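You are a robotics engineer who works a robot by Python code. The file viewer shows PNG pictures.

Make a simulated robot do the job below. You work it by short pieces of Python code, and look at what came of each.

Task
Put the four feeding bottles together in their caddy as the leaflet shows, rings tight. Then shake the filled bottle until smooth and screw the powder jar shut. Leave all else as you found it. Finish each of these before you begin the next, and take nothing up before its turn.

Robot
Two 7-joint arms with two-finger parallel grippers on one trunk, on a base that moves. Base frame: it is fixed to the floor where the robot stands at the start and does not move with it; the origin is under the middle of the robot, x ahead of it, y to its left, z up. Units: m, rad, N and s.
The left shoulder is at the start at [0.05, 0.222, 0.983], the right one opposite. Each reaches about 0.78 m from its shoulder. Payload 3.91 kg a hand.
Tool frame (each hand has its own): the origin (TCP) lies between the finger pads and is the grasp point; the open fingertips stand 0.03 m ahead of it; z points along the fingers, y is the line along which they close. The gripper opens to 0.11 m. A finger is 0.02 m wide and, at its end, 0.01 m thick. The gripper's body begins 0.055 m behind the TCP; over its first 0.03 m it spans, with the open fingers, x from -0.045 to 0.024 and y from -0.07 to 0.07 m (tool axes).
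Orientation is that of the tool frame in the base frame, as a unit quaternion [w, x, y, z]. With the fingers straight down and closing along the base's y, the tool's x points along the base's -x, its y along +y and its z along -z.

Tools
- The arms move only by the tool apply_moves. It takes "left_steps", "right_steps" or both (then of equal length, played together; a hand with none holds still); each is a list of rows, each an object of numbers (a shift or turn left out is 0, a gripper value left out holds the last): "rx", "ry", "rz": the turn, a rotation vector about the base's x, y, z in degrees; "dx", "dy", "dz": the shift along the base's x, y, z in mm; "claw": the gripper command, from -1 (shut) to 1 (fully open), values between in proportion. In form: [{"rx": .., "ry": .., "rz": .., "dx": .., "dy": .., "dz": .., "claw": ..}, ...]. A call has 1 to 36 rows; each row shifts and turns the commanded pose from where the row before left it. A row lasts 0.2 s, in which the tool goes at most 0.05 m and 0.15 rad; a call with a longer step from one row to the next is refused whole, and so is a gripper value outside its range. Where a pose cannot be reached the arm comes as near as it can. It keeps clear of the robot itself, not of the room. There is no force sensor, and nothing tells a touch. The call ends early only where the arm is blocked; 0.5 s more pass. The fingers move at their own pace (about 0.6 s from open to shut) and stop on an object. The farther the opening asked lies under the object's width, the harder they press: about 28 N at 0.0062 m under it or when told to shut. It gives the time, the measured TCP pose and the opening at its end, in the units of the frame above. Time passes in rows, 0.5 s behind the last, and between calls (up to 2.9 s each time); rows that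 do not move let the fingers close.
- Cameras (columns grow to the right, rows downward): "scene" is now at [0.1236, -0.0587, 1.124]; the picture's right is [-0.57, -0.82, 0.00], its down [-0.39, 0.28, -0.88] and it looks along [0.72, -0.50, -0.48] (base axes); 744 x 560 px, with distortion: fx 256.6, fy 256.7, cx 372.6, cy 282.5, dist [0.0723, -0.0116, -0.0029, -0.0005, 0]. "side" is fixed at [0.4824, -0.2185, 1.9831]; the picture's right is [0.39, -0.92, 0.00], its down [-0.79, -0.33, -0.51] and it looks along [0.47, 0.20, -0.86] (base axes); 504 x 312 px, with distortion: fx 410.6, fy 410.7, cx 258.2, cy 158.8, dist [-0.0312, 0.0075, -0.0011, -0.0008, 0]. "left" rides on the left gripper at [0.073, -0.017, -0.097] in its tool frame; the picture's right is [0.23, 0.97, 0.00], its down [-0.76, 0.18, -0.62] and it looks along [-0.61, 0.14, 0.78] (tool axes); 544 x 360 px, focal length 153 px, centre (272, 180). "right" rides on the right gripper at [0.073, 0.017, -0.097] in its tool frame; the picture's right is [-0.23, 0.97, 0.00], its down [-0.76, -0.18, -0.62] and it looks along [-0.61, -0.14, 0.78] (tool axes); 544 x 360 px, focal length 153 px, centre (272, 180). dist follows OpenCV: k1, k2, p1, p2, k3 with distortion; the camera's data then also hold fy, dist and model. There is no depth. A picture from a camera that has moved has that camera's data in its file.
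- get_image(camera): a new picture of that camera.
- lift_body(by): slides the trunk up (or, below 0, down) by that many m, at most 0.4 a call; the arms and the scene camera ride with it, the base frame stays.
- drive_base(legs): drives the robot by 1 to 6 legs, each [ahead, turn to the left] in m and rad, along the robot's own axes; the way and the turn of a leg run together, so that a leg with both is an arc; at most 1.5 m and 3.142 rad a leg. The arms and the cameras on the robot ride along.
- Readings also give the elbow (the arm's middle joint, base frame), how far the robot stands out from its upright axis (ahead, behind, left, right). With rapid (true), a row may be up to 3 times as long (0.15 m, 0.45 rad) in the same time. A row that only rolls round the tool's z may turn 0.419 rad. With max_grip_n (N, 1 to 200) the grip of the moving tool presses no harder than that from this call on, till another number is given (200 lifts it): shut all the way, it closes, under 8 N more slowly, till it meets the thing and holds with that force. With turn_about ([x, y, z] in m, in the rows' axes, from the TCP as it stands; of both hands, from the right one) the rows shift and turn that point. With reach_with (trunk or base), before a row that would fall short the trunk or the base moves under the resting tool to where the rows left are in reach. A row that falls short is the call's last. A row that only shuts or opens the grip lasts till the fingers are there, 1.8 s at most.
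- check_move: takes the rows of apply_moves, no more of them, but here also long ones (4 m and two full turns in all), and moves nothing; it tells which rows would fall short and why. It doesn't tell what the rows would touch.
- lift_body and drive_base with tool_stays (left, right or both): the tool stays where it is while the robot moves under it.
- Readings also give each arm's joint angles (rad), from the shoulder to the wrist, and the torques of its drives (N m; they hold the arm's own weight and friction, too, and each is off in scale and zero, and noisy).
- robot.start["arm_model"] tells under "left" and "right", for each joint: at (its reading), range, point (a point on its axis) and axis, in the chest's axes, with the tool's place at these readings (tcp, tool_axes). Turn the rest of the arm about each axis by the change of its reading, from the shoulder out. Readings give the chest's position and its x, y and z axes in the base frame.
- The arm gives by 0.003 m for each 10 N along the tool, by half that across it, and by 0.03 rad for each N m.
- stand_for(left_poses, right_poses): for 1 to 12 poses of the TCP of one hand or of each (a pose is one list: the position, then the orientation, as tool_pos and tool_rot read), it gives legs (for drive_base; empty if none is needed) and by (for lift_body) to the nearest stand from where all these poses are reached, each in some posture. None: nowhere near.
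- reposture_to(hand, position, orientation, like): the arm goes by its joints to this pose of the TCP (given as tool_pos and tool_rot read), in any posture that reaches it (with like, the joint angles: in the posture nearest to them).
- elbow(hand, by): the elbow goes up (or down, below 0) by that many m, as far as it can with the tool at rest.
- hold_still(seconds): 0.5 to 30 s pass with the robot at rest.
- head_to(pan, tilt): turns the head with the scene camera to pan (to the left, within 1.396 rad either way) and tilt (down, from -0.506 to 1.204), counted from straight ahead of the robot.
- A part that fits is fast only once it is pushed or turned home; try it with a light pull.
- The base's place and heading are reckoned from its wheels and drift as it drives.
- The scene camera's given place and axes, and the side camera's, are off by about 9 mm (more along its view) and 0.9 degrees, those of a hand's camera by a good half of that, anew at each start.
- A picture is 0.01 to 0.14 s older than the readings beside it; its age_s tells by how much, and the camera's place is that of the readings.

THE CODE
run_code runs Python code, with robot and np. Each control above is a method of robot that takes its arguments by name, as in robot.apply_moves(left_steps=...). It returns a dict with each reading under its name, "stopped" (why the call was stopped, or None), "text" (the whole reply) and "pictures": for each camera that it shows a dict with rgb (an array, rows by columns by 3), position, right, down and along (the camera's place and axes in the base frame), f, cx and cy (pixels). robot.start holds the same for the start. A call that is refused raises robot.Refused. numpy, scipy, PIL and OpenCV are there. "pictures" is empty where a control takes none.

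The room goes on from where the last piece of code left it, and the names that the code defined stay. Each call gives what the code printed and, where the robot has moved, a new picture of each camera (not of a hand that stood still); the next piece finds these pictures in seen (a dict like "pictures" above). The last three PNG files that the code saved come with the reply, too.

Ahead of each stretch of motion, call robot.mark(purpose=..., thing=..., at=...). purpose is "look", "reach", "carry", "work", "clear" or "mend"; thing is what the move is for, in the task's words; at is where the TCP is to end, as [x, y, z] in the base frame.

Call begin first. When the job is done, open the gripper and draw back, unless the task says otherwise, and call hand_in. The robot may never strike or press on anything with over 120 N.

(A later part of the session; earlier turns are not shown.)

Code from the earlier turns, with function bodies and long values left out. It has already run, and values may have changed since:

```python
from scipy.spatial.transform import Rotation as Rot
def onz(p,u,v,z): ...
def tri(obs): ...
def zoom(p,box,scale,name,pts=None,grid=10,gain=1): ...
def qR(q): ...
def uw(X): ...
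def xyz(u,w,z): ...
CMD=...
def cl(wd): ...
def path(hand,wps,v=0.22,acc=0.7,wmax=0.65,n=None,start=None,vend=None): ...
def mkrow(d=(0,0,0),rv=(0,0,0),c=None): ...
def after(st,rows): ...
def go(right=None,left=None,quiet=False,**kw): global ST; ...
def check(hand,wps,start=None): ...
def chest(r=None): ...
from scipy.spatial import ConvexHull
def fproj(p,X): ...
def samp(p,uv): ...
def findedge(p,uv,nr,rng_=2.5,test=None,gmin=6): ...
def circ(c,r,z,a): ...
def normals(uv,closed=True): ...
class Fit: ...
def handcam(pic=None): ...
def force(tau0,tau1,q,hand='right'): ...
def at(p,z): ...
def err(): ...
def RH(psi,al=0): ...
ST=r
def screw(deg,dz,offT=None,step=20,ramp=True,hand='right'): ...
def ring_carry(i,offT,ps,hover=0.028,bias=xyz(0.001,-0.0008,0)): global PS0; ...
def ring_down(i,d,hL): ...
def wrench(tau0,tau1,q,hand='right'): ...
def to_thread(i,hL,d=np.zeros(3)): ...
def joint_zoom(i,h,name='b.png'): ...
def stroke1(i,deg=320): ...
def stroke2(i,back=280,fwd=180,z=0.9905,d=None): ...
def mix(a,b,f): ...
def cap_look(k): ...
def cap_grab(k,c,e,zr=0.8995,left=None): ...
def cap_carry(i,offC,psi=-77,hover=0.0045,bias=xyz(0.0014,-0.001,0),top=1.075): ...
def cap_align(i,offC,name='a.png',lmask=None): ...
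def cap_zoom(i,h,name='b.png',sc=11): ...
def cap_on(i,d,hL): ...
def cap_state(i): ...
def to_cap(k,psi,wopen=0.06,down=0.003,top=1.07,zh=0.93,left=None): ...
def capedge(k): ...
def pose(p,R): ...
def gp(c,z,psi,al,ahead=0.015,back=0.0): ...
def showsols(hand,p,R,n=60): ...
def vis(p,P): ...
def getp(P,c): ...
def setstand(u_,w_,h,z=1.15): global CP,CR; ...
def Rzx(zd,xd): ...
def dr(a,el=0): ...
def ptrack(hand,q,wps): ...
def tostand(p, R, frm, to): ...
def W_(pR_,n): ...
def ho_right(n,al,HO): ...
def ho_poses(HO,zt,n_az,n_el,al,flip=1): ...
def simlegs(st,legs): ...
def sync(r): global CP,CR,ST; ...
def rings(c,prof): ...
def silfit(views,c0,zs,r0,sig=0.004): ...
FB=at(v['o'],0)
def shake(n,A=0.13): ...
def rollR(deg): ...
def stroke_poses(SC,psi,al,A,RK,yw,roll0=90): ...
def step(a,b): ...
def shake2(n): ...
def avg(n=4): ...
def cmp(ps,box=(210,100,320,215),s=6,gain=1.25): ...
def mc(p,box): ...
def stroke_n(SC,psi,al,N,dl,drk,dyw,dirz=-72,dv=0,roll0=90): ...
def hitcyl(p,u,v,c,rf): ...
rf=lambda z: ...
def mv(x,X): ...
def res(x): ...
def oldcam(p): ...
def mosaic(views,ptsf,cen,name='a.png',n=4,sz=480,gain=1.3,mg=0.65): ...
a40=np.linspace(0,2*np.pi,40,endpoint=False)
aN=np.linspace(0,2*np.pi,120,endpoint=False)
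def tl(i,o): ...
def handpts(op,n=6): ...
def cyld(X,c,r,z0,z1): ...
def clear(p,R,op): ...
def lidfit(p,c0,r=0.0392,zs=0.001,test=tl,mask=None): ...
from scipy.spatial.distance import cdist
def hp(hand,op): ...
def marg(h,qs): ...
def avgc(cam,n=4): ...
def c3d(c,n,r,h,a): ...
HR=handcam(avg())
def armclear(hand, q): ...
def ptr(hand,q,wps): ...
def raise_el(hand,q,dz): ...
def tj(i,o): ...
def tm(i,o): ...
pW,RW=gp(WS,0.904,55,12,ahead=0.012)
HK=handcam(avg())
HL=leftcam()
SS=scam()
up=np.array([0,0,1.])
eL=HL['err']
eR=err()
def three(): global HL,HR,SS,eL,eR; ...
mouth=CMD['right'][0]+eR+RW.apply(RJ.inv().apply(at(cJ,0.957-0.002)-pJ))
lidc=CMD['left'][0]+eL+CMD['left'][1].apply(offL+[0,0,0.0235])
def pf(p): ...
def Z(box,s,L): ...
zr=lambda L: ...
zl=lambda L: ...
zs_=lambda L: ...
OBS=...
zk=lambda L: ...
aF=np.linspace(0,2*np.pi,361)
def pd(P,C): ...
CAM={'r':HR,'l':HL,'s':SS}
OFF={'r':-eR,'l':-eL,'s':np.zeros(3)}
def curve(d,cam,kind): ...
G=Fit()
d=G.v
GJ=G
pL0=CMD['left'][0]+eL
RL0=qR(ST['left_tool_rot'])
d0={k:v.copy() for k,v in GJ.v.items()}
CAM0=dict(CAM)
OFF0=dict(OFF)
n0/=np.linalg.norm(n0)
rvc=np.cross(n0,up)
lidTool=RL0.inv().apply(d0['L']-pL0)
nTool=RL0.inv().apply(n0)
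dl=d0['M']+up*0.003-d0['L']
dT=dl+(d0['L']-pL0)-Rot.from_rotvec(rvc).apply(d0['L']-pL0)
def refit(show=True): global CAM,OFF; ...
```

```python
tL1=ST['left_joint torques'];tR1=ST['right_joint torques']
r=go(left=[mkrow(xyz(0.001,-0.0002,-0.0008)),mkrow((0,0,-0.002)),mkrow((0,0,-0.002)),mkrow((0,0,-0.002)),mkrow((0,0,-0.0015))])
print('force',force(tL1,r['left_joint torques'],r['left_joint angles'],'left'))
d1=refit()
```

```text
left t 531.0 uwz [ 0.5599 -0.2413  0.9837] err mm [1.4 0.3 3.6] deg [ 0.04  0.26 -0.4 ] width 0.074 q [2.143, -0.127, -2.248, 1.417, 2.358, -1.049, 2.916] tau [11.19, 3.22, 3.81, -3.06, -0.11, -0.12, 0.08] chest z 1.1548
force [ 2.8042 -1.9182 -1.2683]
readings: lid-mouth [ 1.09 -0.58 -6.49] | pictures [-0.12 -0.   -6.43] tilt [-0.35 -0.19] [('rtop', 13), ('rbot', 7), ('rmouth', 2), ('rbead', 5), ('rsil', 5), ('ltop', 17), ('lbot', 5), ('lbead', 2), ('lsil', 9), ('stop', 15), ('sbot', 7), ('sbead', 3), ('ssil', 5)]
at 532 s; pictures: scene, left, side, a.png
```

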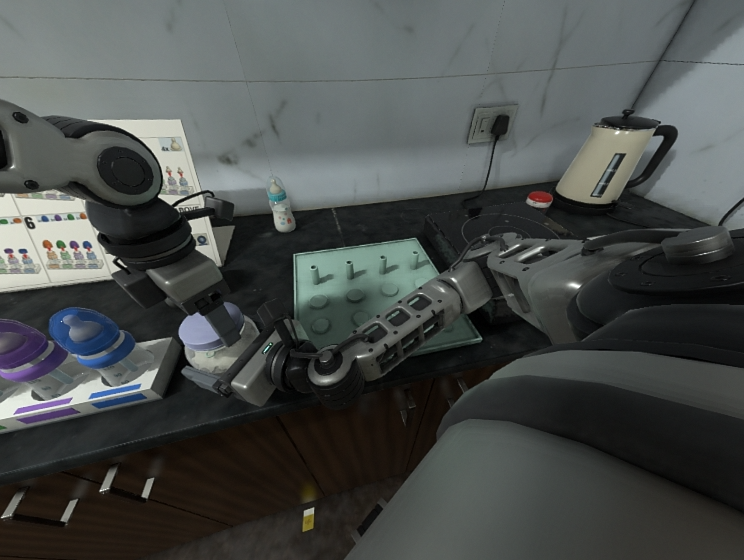

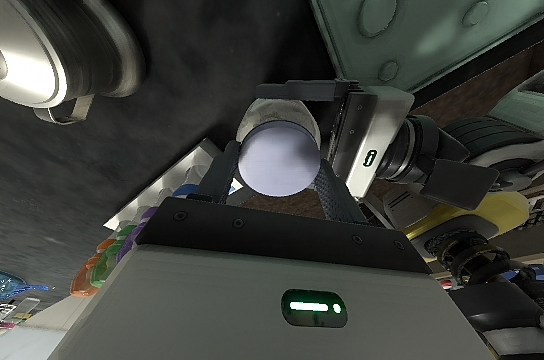

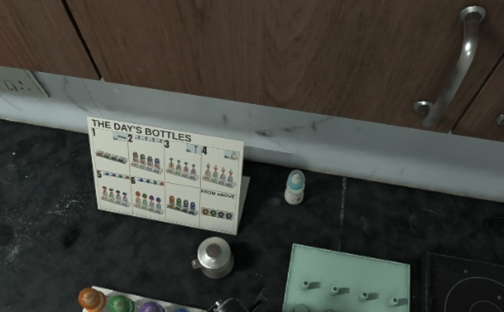

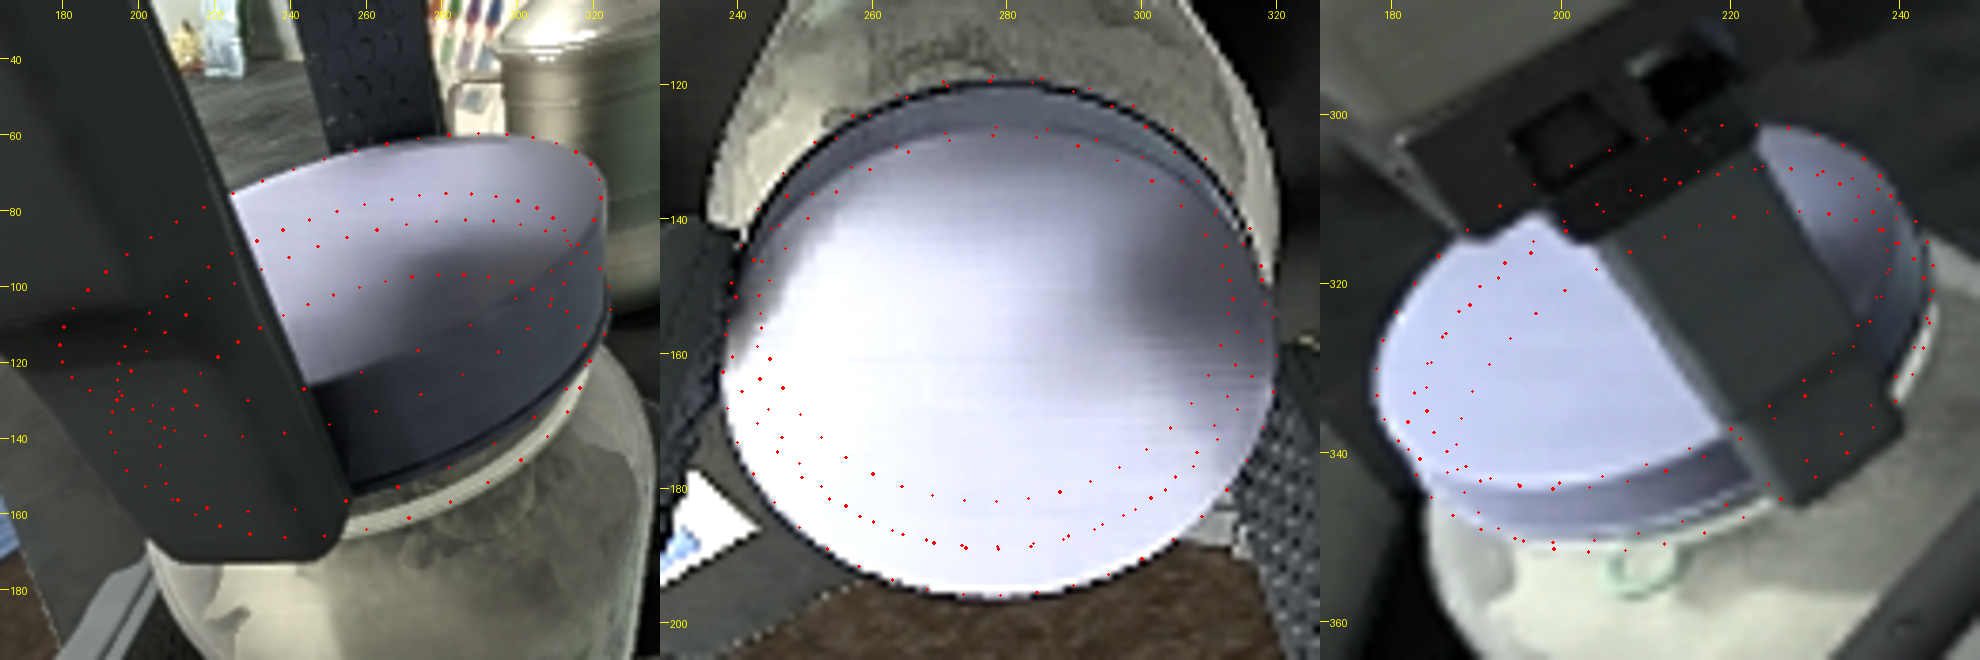

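```python
rows=screw(110,-0.003,lidTool*[1,1,0],hand='left');print(rows)
```

```text
[{'dx': 0.1548, 'dy': 0.1861, 'dz': -0.25, 'rx': 0.0, 'ry': 0.0, 'rz': 9.1667}, {'dx': 0.2116, 'dy': 0.4338, 'dz': -0.5, 'rx': 0.0, 'ry': 0.0, 'rz': 18.3333}, {'dx': 0.0644, 'dy': 0.4783, 'dz': -0.5, 'rx': 0.0, 'ry': 0.0, 'rz': 18.3333}, {'dx': -0.0893, 'dy': 0.4743, 'dz': -0.5, 'rx': 0.0, 'ry': 0.0, 'rz': 18.3333}, {'dx': -0.2339, 'dy': 0.4221, 'dz': -0.5, 'rx': 0.0, 'ry': 0.0, 'rz': 18.3333}, {'dx': -0.3548, 'dy': 0.3271, 'dz': -0.5, 'rx': 0.0, 'ry': 0.0, 'rz': 18.3333}, {'dx': -0.2119, 'dy': 0.1171, 'dz': -0.25, 'rx': 0.0, 'ry': 0.0, 'rz': 9.1667}]
at 532 s; pictures: none, as the robot has not moved
```

```python
robot.mark(purpose='work',thing='lid of the powder jar (screw shut)',at=[float(v) for v in CMD['left'][0]-[0,0,0.005]])
offT=lidTool*[1,1,0];HRa=HR
def stat(r):
    print('   force',force(tL1,r['left_joint torques'],r['left_joint angles'],'left').round(1),'right tau',np.round(np.array(r['right_joint torques'])-tR1,2),'right rot',np.degrees(uw((qR(r['right_tool_rot'])*CMD['right'][1].inv()).as_rotvec())).round(2),'w',r['right_width'])
r=go(left=screw(-110,-0.0032,offT,hand='left'));stat(r)
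HRb=handcam(avg());cmp([HRa,HRb],box=(170,40,370,220),s=4.5,gain=1.4)
```

```text
left t 533.6 uwz [ 0.5572 -0.2407  0.9801] err mm [1.  0.  3.2] deg [ 0.36 -0.35 -0.21] width 0.074 q [1.95, -0.007, -1.997, 1.421, 2.04, -1.234, 1.143] tau [11.19, 3.5, 4.98, -0.63, 0.0, -0.71, -0.01] chest z 1.1549
   force [-9.5 -0.4  1.3] right tau [-0.67  0.4  -0.13 -0.58 -0.03 -0.21  0.15] right rot [ 0.01 -0.5  -0.25] w 0.0926
at 534 s; pictures: scene, left, side, a.png
```

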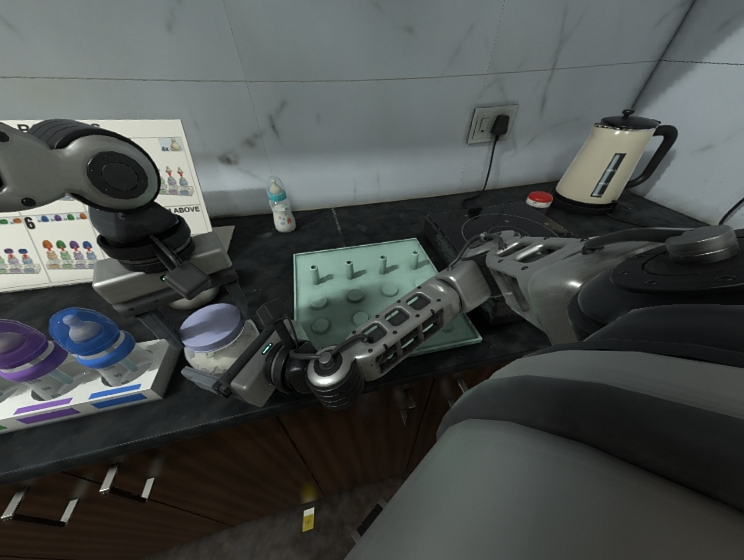

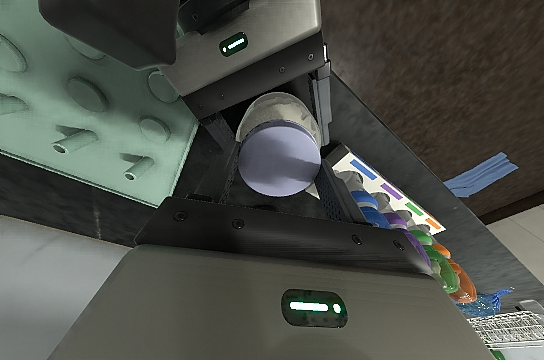

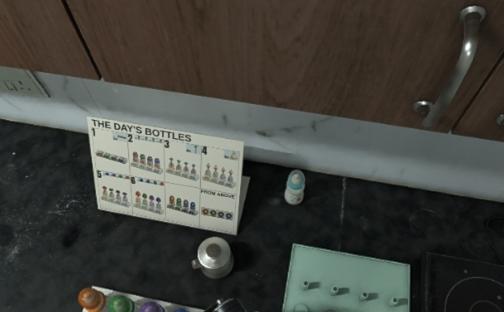

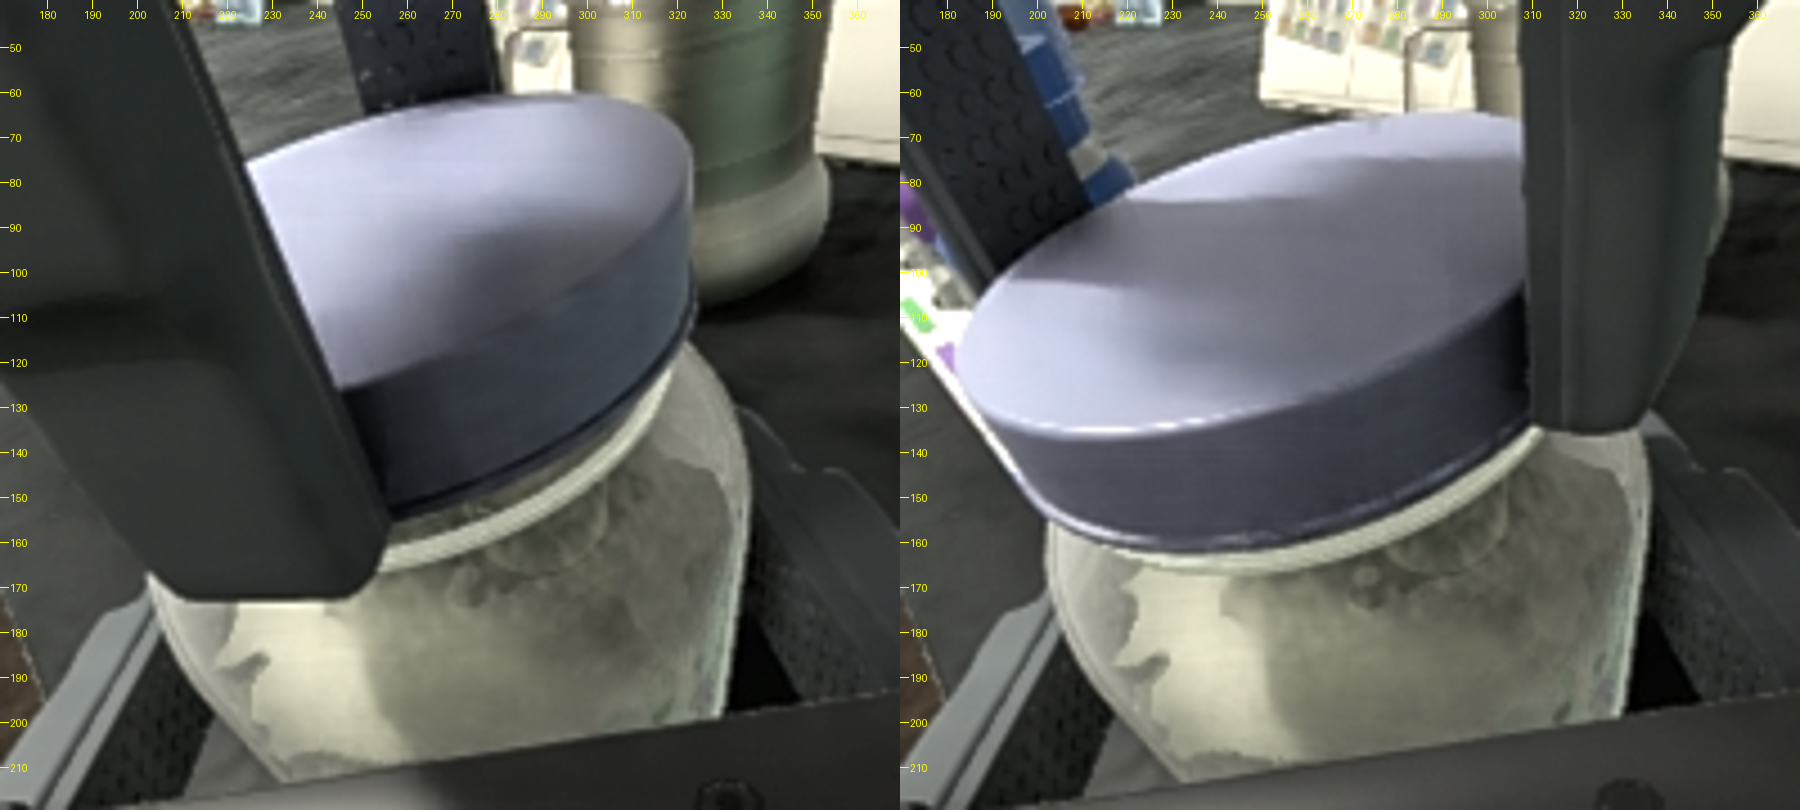

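```python
r=go(left=screw(-120,-0.002,offT,hand='left'));stat(r)
HRc=handcam(avg());cmp([HRb,HRc],box=(170,40,370,220),s=4.5,gain=1.4)
```

```text
left t 536.0 uwz [ 0.5578 -0.2395  0.9797] err mm [-0.3 -0.6  4.8] deg [-0.42 -0.15 -0.49] width 0.074 q [1.799, 0.037, -1.81, 1.41, 1.84, -1.391, -0.899] tau [11.66, 2.48, 5.42, -0.91, -0.43, -0.76, 0.02] chest z 1.1548
   force [-6.1 -3.1  2.1] right tau [-0.42  1.22 -0.42 -0.5   0.18 -0.2   0.08] right rot [-0.17 -0.3  -0.28] w 0.0926
at 536 s; pictures: scene, left, side, a.png
```

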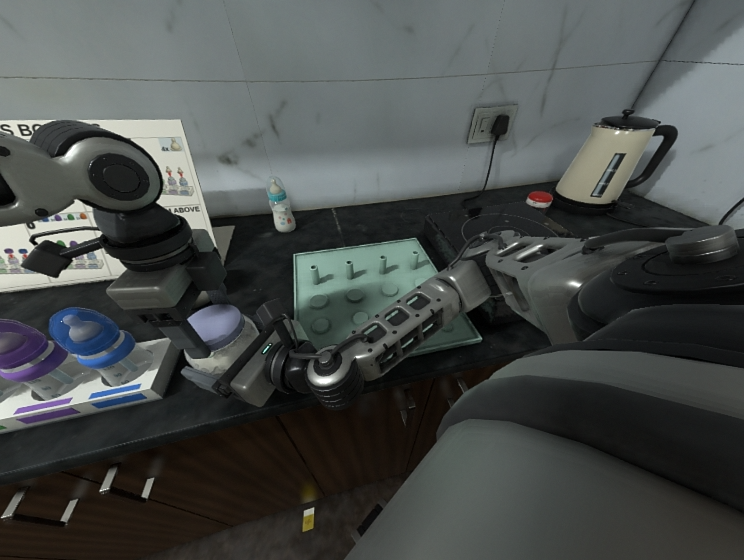

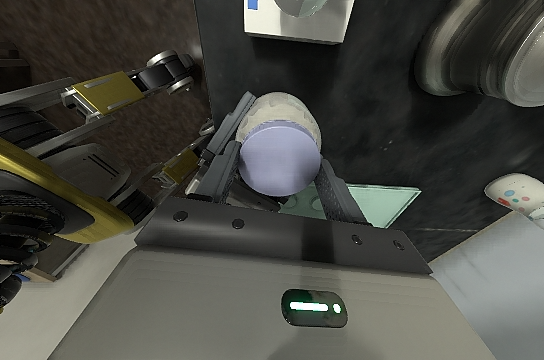

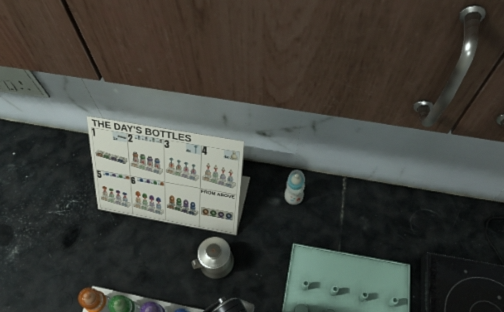

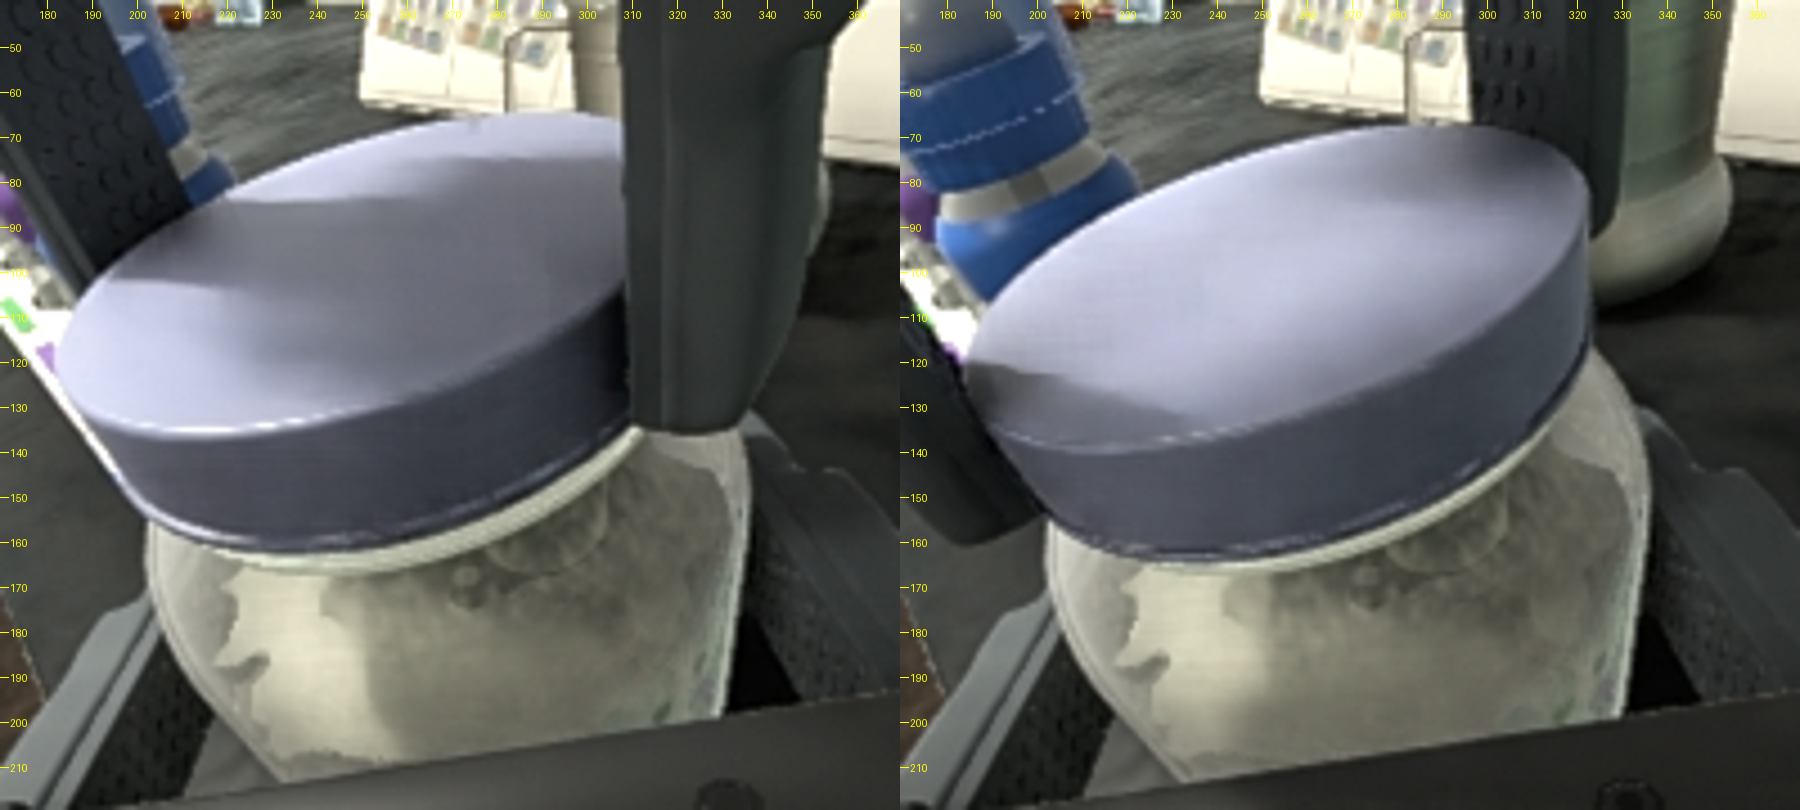

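```python
r=go(left=screw(-110,-0.001,offT,hand='left'));stat(r)
HRd=handcam(avg());cmp([HRc,HRd],box=(170,40,370,220),s=4.5,gain=1.4)
```

```text
left t 538.1 uwz [ 0.5563 -0.2348  0.9796] err mm [-2.6  6.4  5.7] deg [0.7  0.28 3.47] width 0.0739 q [1.716, 0.063, -1.703, 1.426, 1.714, -1.48, -2.726] tau [9.48, -5.47, 7.82, 2.77, 0.54, 2.88, -1.53] chest z 1.1543
   force [ -2.7 -17.9  -3.9] right tau [-1.27 -4.81 -2.6   2.82 -0.31  3.65 -0.6 ] right rot [ 0.38 -0.03 -3.61] w 0.0923
at 538 s; pictures: scene, right, left, side, a.png
```

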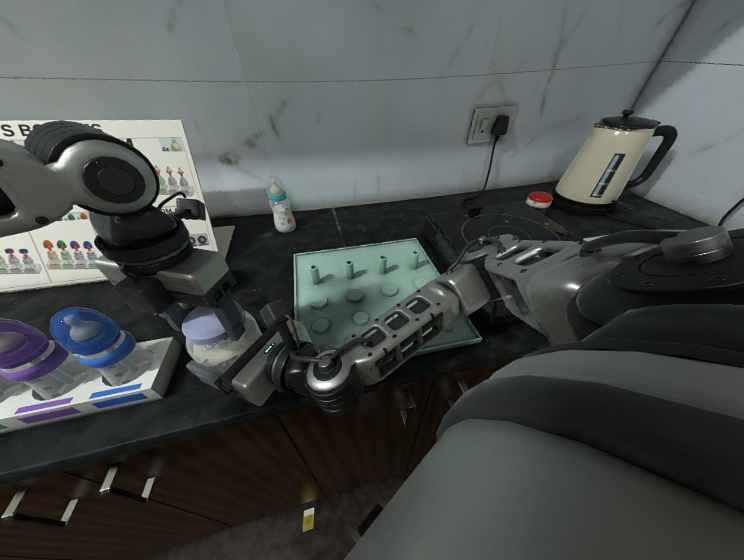

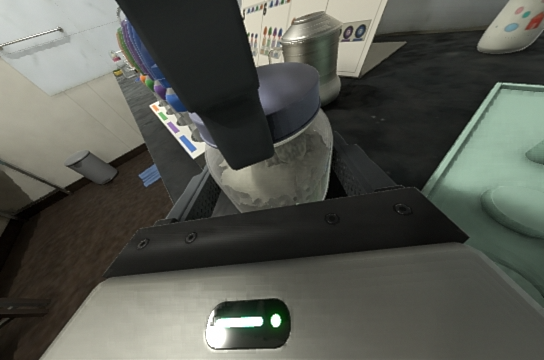

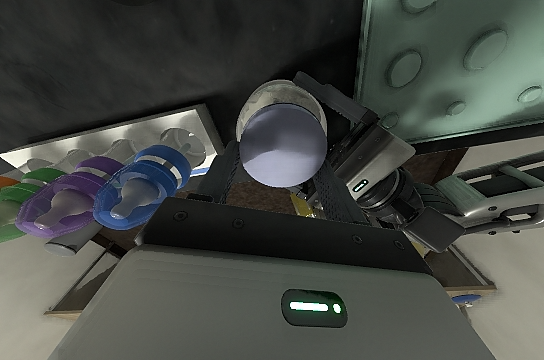

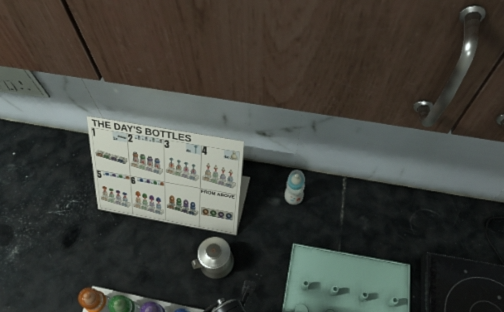

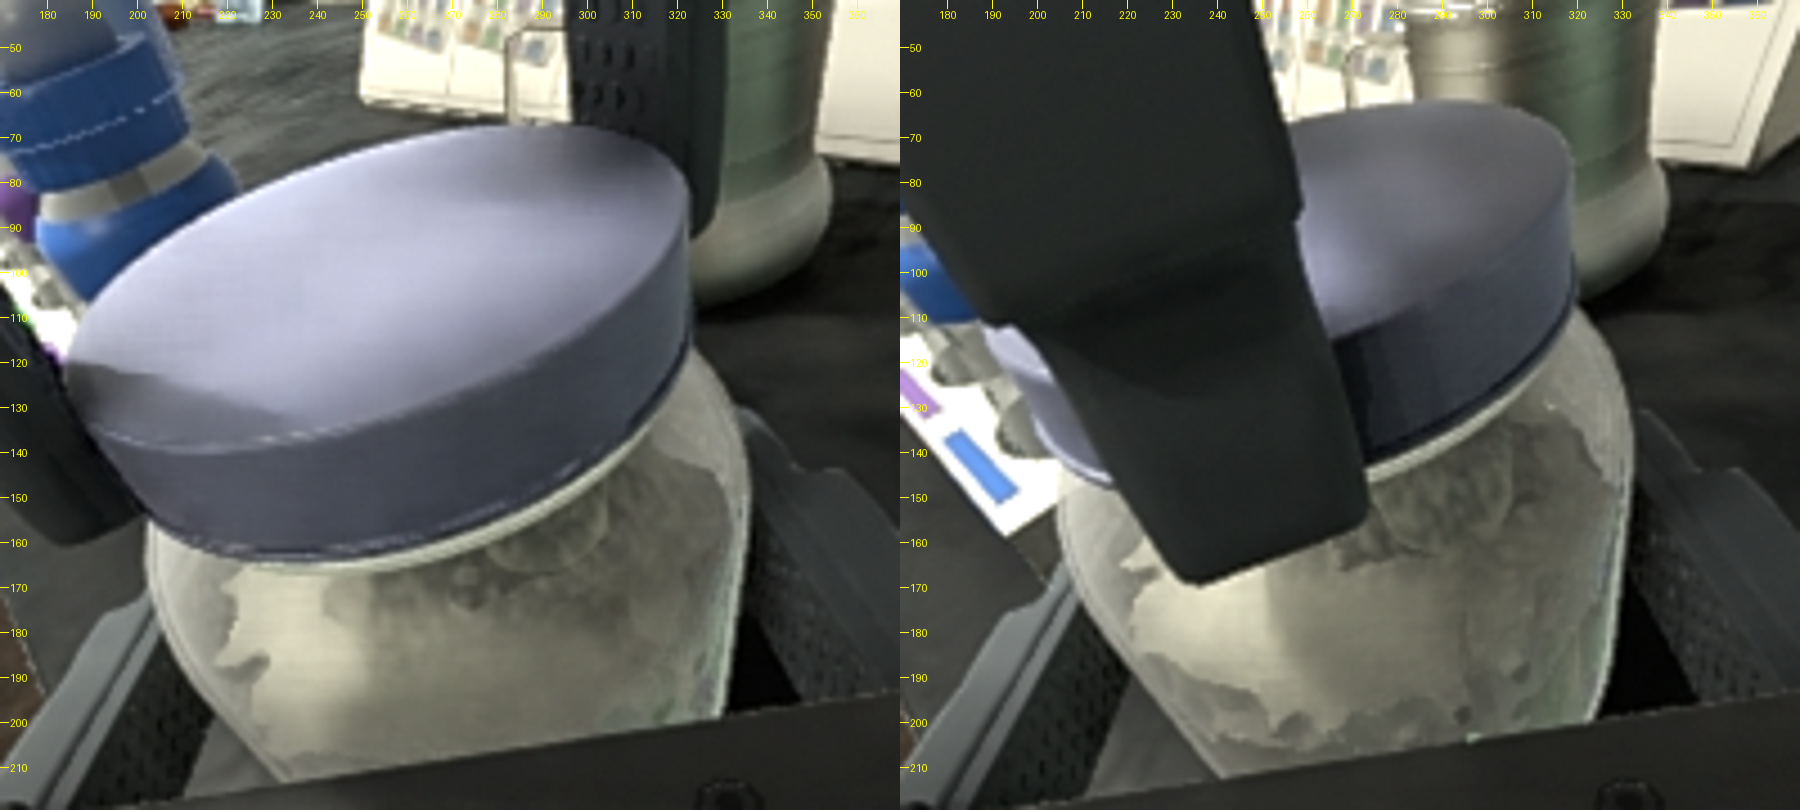

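```python
pLr=xyz(0.47,-0.17,1.11)
print(check('left',[dict(p=CMD['left'][0]+[0,0,0.06]),dict(p=pLr)]))
robot.mark(purpose='clear',thing='lid of the powder jar',at=[float(v) for v in pLr])
r=go(left=[mkrow(c=cl(0.102))])
r=go(left=path('left',[dict(p=CMD['left'][0]+[0,0,0.07],b=0.035),dict(p=pLr)],v=0.18));stat(r)
three();HRe=HR;cmp([HK,HRc,HRe],box=(170,40,370,220),s=3.3,gain=1.4)
zoom(SS,(163,285,275,385),9,'c.png',gain=1.1)
```

```text
every row is in reach
left t 540.0 uwz [ 0.5591 -0.2415  0.9767] err mm [ 0.3 -0.3  2.8] deg [-0.14  0.6   0.11] width 0.1018 q [1.705, 0.051, -1.698, 1.415, 1.719, -1.471, -2.78] tau [11.72, 2.05, 7.03, -0.07, -0.09, 0.02, 0.08] chest z 1.1539
left t 541.9 uwz [ 0.4736 -0.1699  1.1132] err mm [3.6 0.1 3.2] deg [-0.28  0.53 -0.12] width 0.1018 q [1.953, 0.4, -1.531, 1.73, 1.948, -1.693, -2.773] tau [10.86, 0.79, 6.17, -1.84, 0.01, -0.25, 0.09] chest z 1.154
   force [ 3.3 -8.7  1.9] right tau [ 0.15 -0.06  0.51 -0.21 -0.15 -0.06  0.12] right rot [-0.02 -0.32  0.1 ] w 0.0922
at 543 s; pictures: scene, right, left, side, a.png, c.png
```

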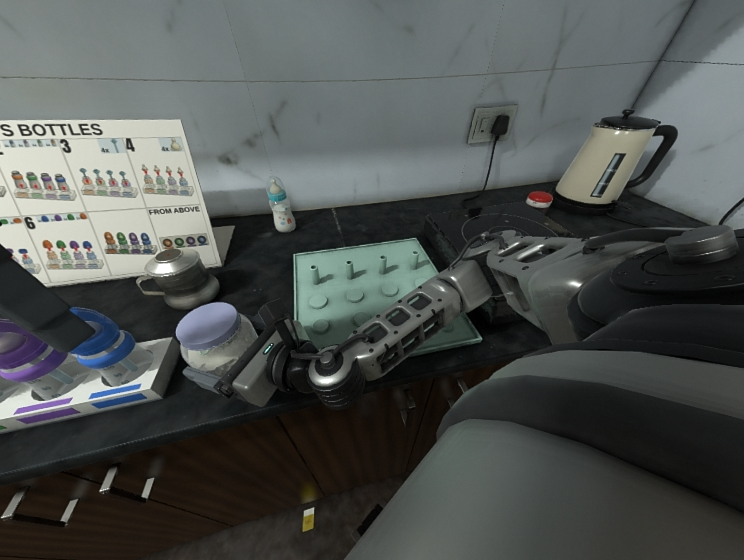

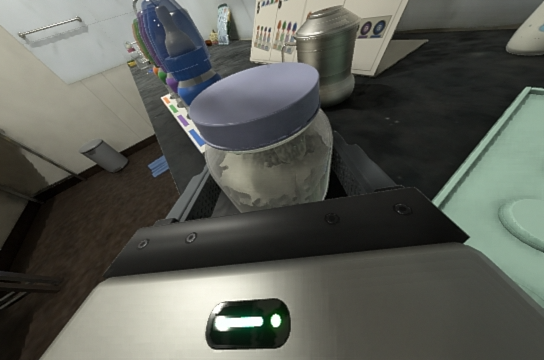

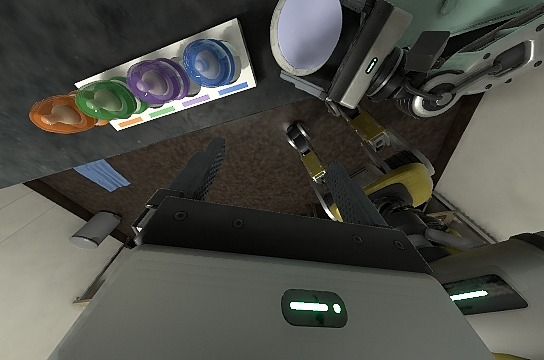

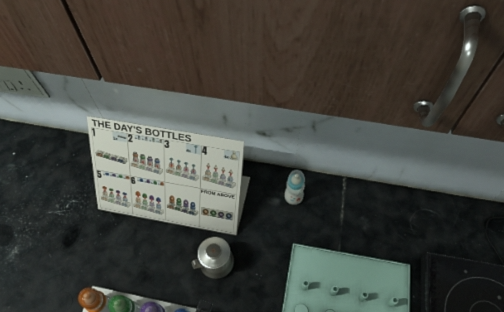

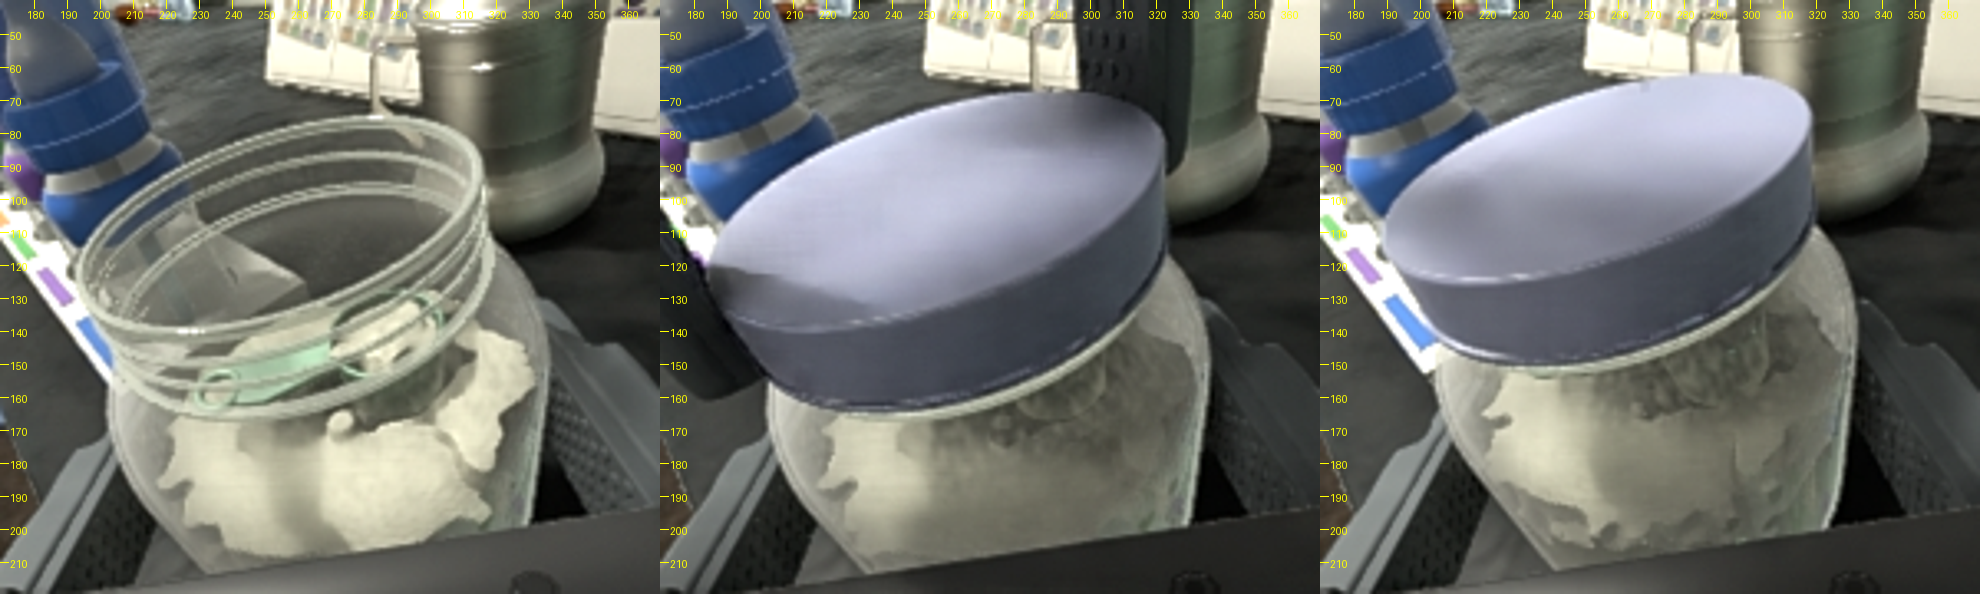

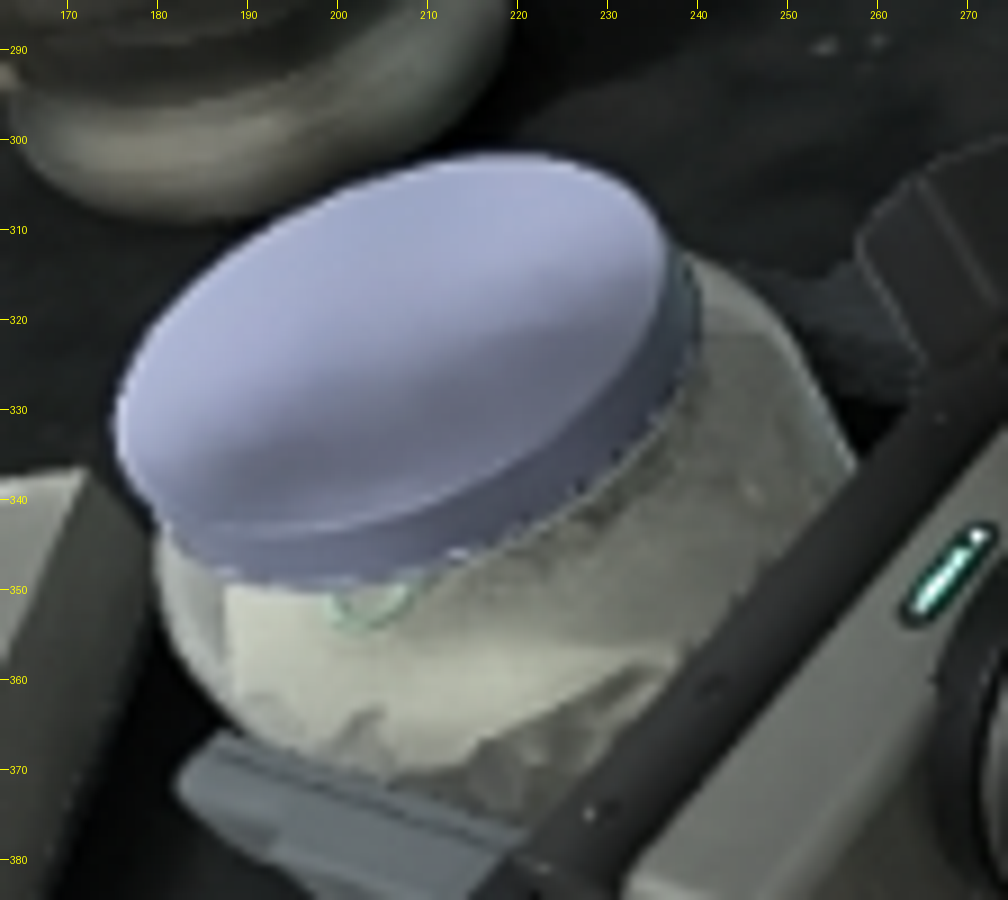

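```python
def closedfit(p,shift,name):
    # lid top edge, lid lower edge (near side) and lower edge of the bead, one camera
    G=Fit();G.add('M',d0['M']-eR+shift,[0.01,0.01,0.0015]);G.add('dep',[0.011],[0.004]);G.add('t',[0,0],[0.03,0.03]);G.add('tj',[0,0],[0.01,0.01])
    g=d0['g'];j=d0['j']
    def cv(d,k,a):
        n=np.r_[d['t']+d['tj'],1];n/=np.linalg.norm(n);nj=np.r_[d['tj'],1];L=d['M']-nj*d['dep'][0]
        if k=='top': return fproj(p,c3d(L,n,g[0],g[2],a))
        if k=='bot': return fproj(p,c3d(L,n,g[1],0,a))
        return fproj(p,c3d(d['M'],nj/np.linalg.norm(nj),j[1]+0.0008,-j[2]-0.0008,a))
    pur=lambda x_:x_[...,2]>x_[...,1]+2
    T={'top':lambda i,o:(pur(i)&(i.sum(-1)>200)).astype(float),'bot':lambda i,o:(pur(i)&~pur(o)&(o.sum(-1)>i.sum(-1))).astype(float),'bead':lambda i,o:(~pur(i)&(i.sum(-1)>o.sum(-1)+20)).astype(float)}
    for rg in (5,2.5,1.3):
        M=[]
        for k in T:
            uv=cv(G.v,k,aN);nr=normals(uv);q,ok=findedge(p,uv,nr,rg if k!='bead' else min(rg,2),T[k],gmin=4)
            if k!='top': ok&=(nr[:,1]>0.45)
            M.append((k,aN[ok],q[ok],nr[ok]))
        G.solve(lambda d:[((cv(d,k,a_)-q_)*n_).sum(1)/0.5 for k,a_,q_,n_ in M],loss='cauchy')
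    d=G.v;print(name,'axis in tool',RW.inv().apply(at(d['M'],d['M'][2]-0.051)-CMD['right'][0]).round(4),'depth mm',round(d['dep'][0]*1e3,2),'lid tilt',np.degrees(d['t']).round(2),'jar tilt',np.degrees(d['tj']).round(2),[len(m[1]) for m in M])
    return d,np.vstack([cv(d,k,a40) for k in T])
o1=closedfit(HRb,np.zeros(3),'110');o2=closedfit(HRc,np.zeros(3),'230');o3=closedfit(HRe,dr(55)*0.007,'end')
VV={'b':HRb,'c':HRc,'e':HRe};PP_={id(HRb):o1[1],id(HRc):o2[1],id(HRe):o3[1]}
mosaic(VV,lambda p:PP_[id(p)],None,n=3,sz=660,gain=1.4,mg=0.56)
```

```text
110 axis in tool [0.0016 0.0001 0.0093] depth mm 9.82 lid tilt [-0.61  0.08] jar tilt [ 0.36 -0.58] [89, 30, 28]
230 axis in tool [0.0013 0.0001 0.0097] depth mm 10.83 lid tilt [-0.32 -0.15] jar tilt [ 0.12 -0.14] [94, 38, 22]
end axis in tool [0.0045 0.0002 0.0179] depth mm 11.4 lid tilt [-0.44 -0.31] jar tilt [ 0.46 -0.16] [119, 38, 27]
at 543 s; pictures: a.png
```

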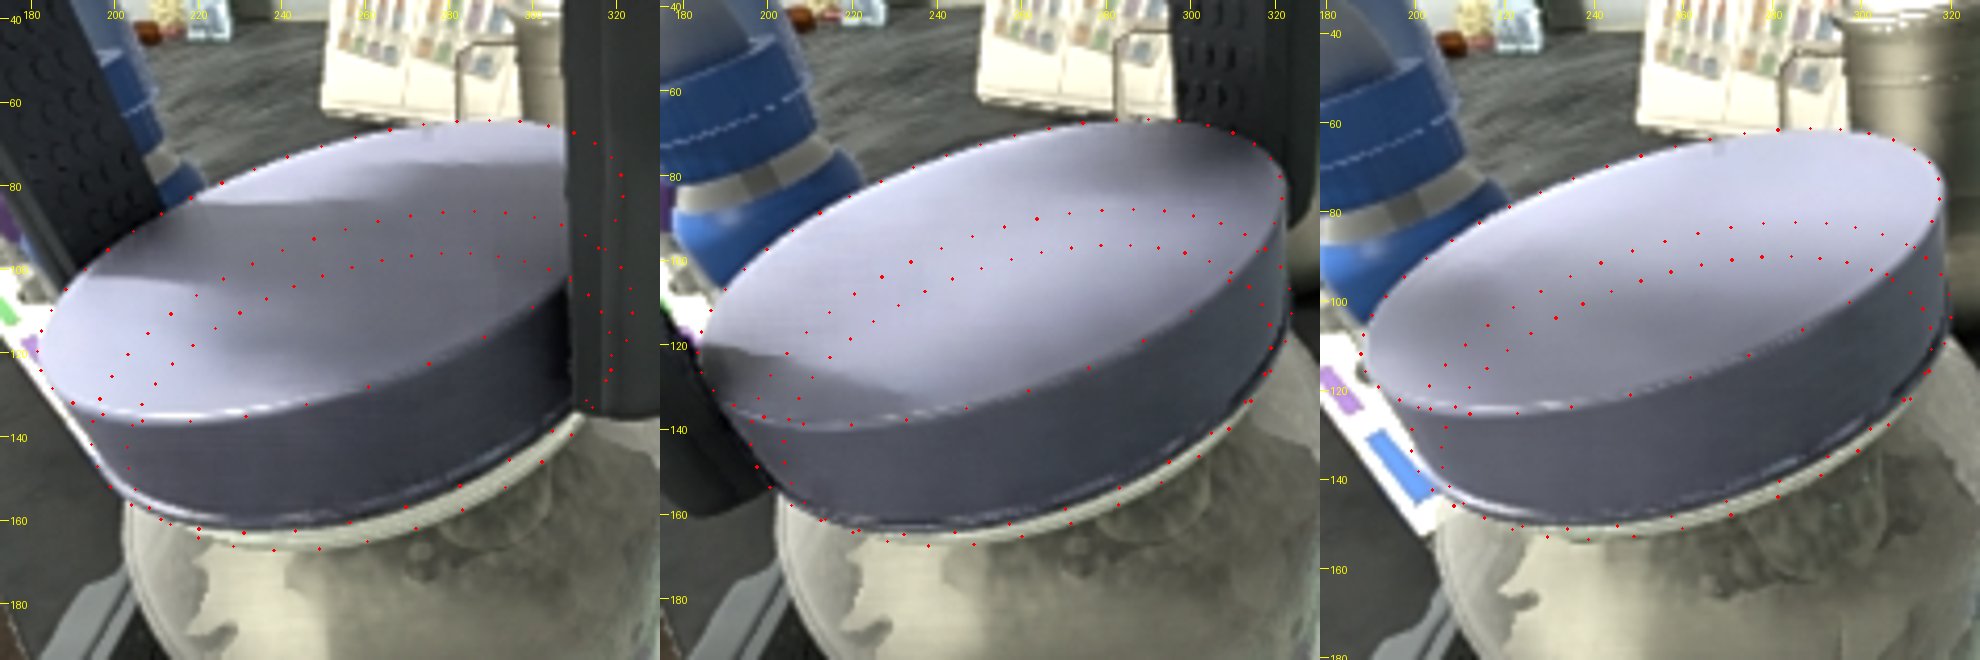

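```python
Ra=tri([CAM0['s'],HK],[(208.6,353.4),(235.3,157.3)]) if False else None
sh=o3[0]['M']-o2[0]['M'];print(uw(sh))
for z_ in (0.92,0.93):
    a0=onz(CAM0['s'],208.6,353.4,z_)-d0['M']-d0['es'];a1=onz(SS,203.2,350.6,z_)-d0['M']-d0['es']-sh
    print(z_,uw(a0),uw(a1),np.degrees(np.arctan2(a1[1],a1[0])-np.arctan2(a0[1],a0[0])).round(1))
for z_ in (0.90,0.912):
  for A_,B_ in (((216.5,186),(217.5,165)),((316,195),(297,194))):
    a0=onz(HRc,*A_,z_-eR[2])-o2[0]['M'];a1=onz(HRe,*B_,z_-eR[2])-o3[0]['M'];print(z_,uw(a0).round(3),uw(a1).round(3),np.degrees(np.arctan2(a1[1],a1[0])-np.arctan2(a0[1],a0[0])).round(1))
```

```text
[0.0051 0.007  0.0015]
0.92 [-0.0197  0.0157 -0.0397] [-0.0179  0.0171 -0.0411] -5.2
0.93 [-0.0275  0.0102 -0.0297] [-0.0259  0.0114 -0.0311] -3.4
0.9 [-0.045  0.023 -0.058] [-0.038  0.04  -0.059] -19.2
0.9 [ 0.006 -0.042 -0.058] [-0.008 -0.039 -0.059] -18.8
0.912 [-0.044  0.009 -0.046] [-0.039  0.023 -0.047] -18.9
0.912 [-0.    -0.047 -0.046] [-0.012 -0.046 -0.047] -15.0
at 543 s; pictures: none, as the robot has not moved
```

```python
CP,CR=chest(ST);eR=err();zSeat=CMD['right'][0][2]+eR[2];print(np.round(uw(eR)*1e3,1),zSeat)
psiB=13;RB=RH(psiB,12);JH=xyz(0.996,-0.5415,0)
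pB=at(JH,zSeat-0.0035)-dr(psiB)*0.0185
wB=[dict(p=CMD['right'][0]+[0,0,0.06],b=0.035,v=0.13),dict(p=xyz(0.74,-0.41,0.997),R=RH(35,12),b=0.12),dict(p=pB+[0,0,0.062]-dr(psiB)*0.012,R=RB,b=0.035),dict(p=pB+[0,0,0.006],v=0.08)]
ptr('right',ST['right_joint angles'],wB+[dict(p=pB),dict(p=pB-dr(psiB)*0.09+[0,0,0.025]),dict(p=xyz(0.74,-0.52,1.06),R=RH(20,15))])
rowsR=path('right',wB,v=0.2);sr=CMD['right'];mn=[]
jarT=RW.inv().apply(np.vstack([circ(o3[0]['M'],r_,z_-eR[2],a40) for r_,z_ in ((0.048,0.86),(0.048,0.925),(0.039,0.96))])-CMD['right'][0])
XL=CMD['left'][0]+CMD['left'][1].apply(hp('left',0.102))
for a_ in rowsR:
    sr=after(sr,[a_]);XR=sr[0]+sr[1].apply(np.vstack([hp('right',0.095),jarT]))
    mn.append((cdist(XR,XL).min(),min(cyld(XR,xyz(0.7217,wh,0),0.008,0.86,0.908) for wh in (-0.378,-0.455,-0.530,-0.606)),cyld(XR,xyz(0.7425,-0.135,0),0.06,0.86,0.965),cyld(XR,xyz(0.566,-0.10,0),0.05,0.86,1.013),cyld(XR,FB,0.03,0.86,1.01)))
print(len(rowsR),np.array(mn).min(0).round(3),check('right',wB))
```

```text
[-0.1  1.4  5.7] 0.9074620624029097
   [ 0.553 -0.25   0.962] [ 0.94  0.84 -1.58  2.33 -0.43 -1.06 -1.64] err 0.0 elbow [ 0.56 -0.67  1.03] hob/holders/top [0.031 0.16  0.047]
   [ 0.74  -0.41   0.997] [ 1.04  1.35 -1.44  2.16 -0.28 -0.72 -1.43] err 0.0002 elbow [ 0.51 -0.78  1.11] hob/holders/top [0.057 0.147 0.098]
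   [ 0.966 -0.548  0.966] [ 1.1   1.11 -1.38  1.22 -0.28 -0.37 -1.31] err 0.0002 elbow [ 0.55 -0.73  1.09] hob/holders/top [0.076 0.075 0.101]
   [ 0.978 -0.546  0.91 ] [ 0.93  0.97 -1.21  1.   -0.61 -0.3  -1.08] err 0.0001 elbow [ 0.55 -0.7   1.05] hob/holders/top [0.04  0.031 0.045]
   [ 0.978 -0.546  0.904] [ 0.91  0.95 -1.19  0.98 -0.66 -0.29 -1.06] err 0.0 elbow [ 0.55 -0.7   1.04] hob/holders/top [0.036 0.026 0.039]
   [ 0.89  -0.566  0.929] [ 0.81  1.29 -1.26  1.55 -0.48 -0.56 -1.12] err 0.0002 elbow [ 0.51 -0.78  1.09] hob/holders/top [0.034 0.02  0.039]
   [ 0.74 -0.52  1.06] [ 0.95  1.69 -1.17  2.34  0.06 -0.8  -1.53] err 0.0002 elbow [ 0.44 -0.83  1.17] hob/holders/top [0.042 0.034 0.069]
19 [0.079 0.03  0.084 0.037 0.118] every row is in reach
at 543 s; pictures: scene, side
```

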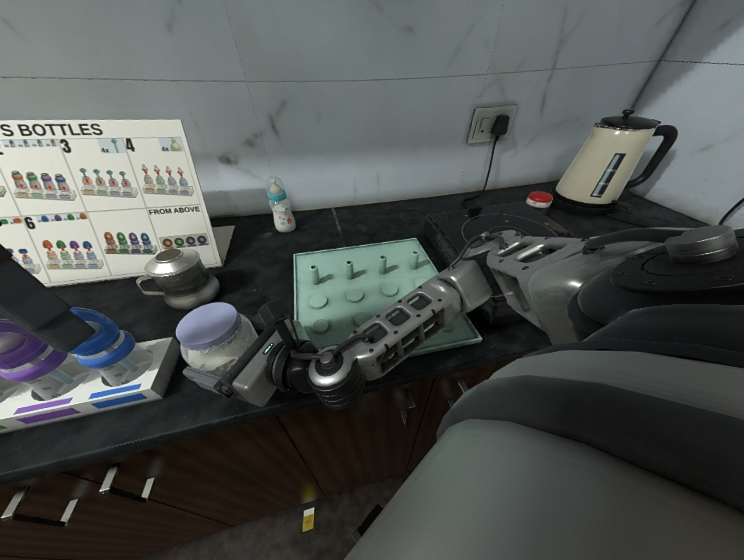

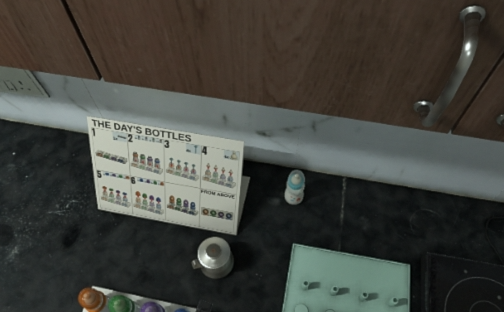

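```python
robot.mark(purpose='carry',thing='powder jar (back to its place)',at=[float(v) for v in pB])
r=go(path('right',wB,v=0.18));eR=err();tA=r['right_joint torques'];print(uw(r['right_elbow']),np.round(uw(eR)*1e3,1),'above seat mm',(CMD['right'][0][2]+eR[2]-zSeat)*1e3)
HRf=handcam(avg());cmp([HRe,HRf],box=(170,40,370,220),s=4.5,gain=1.4)
```

```text
right t 547.5 uwz [ 0.9793 -0.5458  0.9143] err mm [ 1.4 -0.2  4.3] deg [-0.04  0.13  0.07] width 0.0923 q [0.951, 0.979, -1.227, 1.018, -0.553, -0.297, -1.134] tau [14.7, 6.31, 6.03, 0.87, -0.25, -0.65, -0.09] chest z 1.1521
[ 0.5504 -0.7002  1.0484] [1.2 1.2 5. ] above seat mm 7.510332675310205
at 548 s; pictures: scene, right, side, a.png
```

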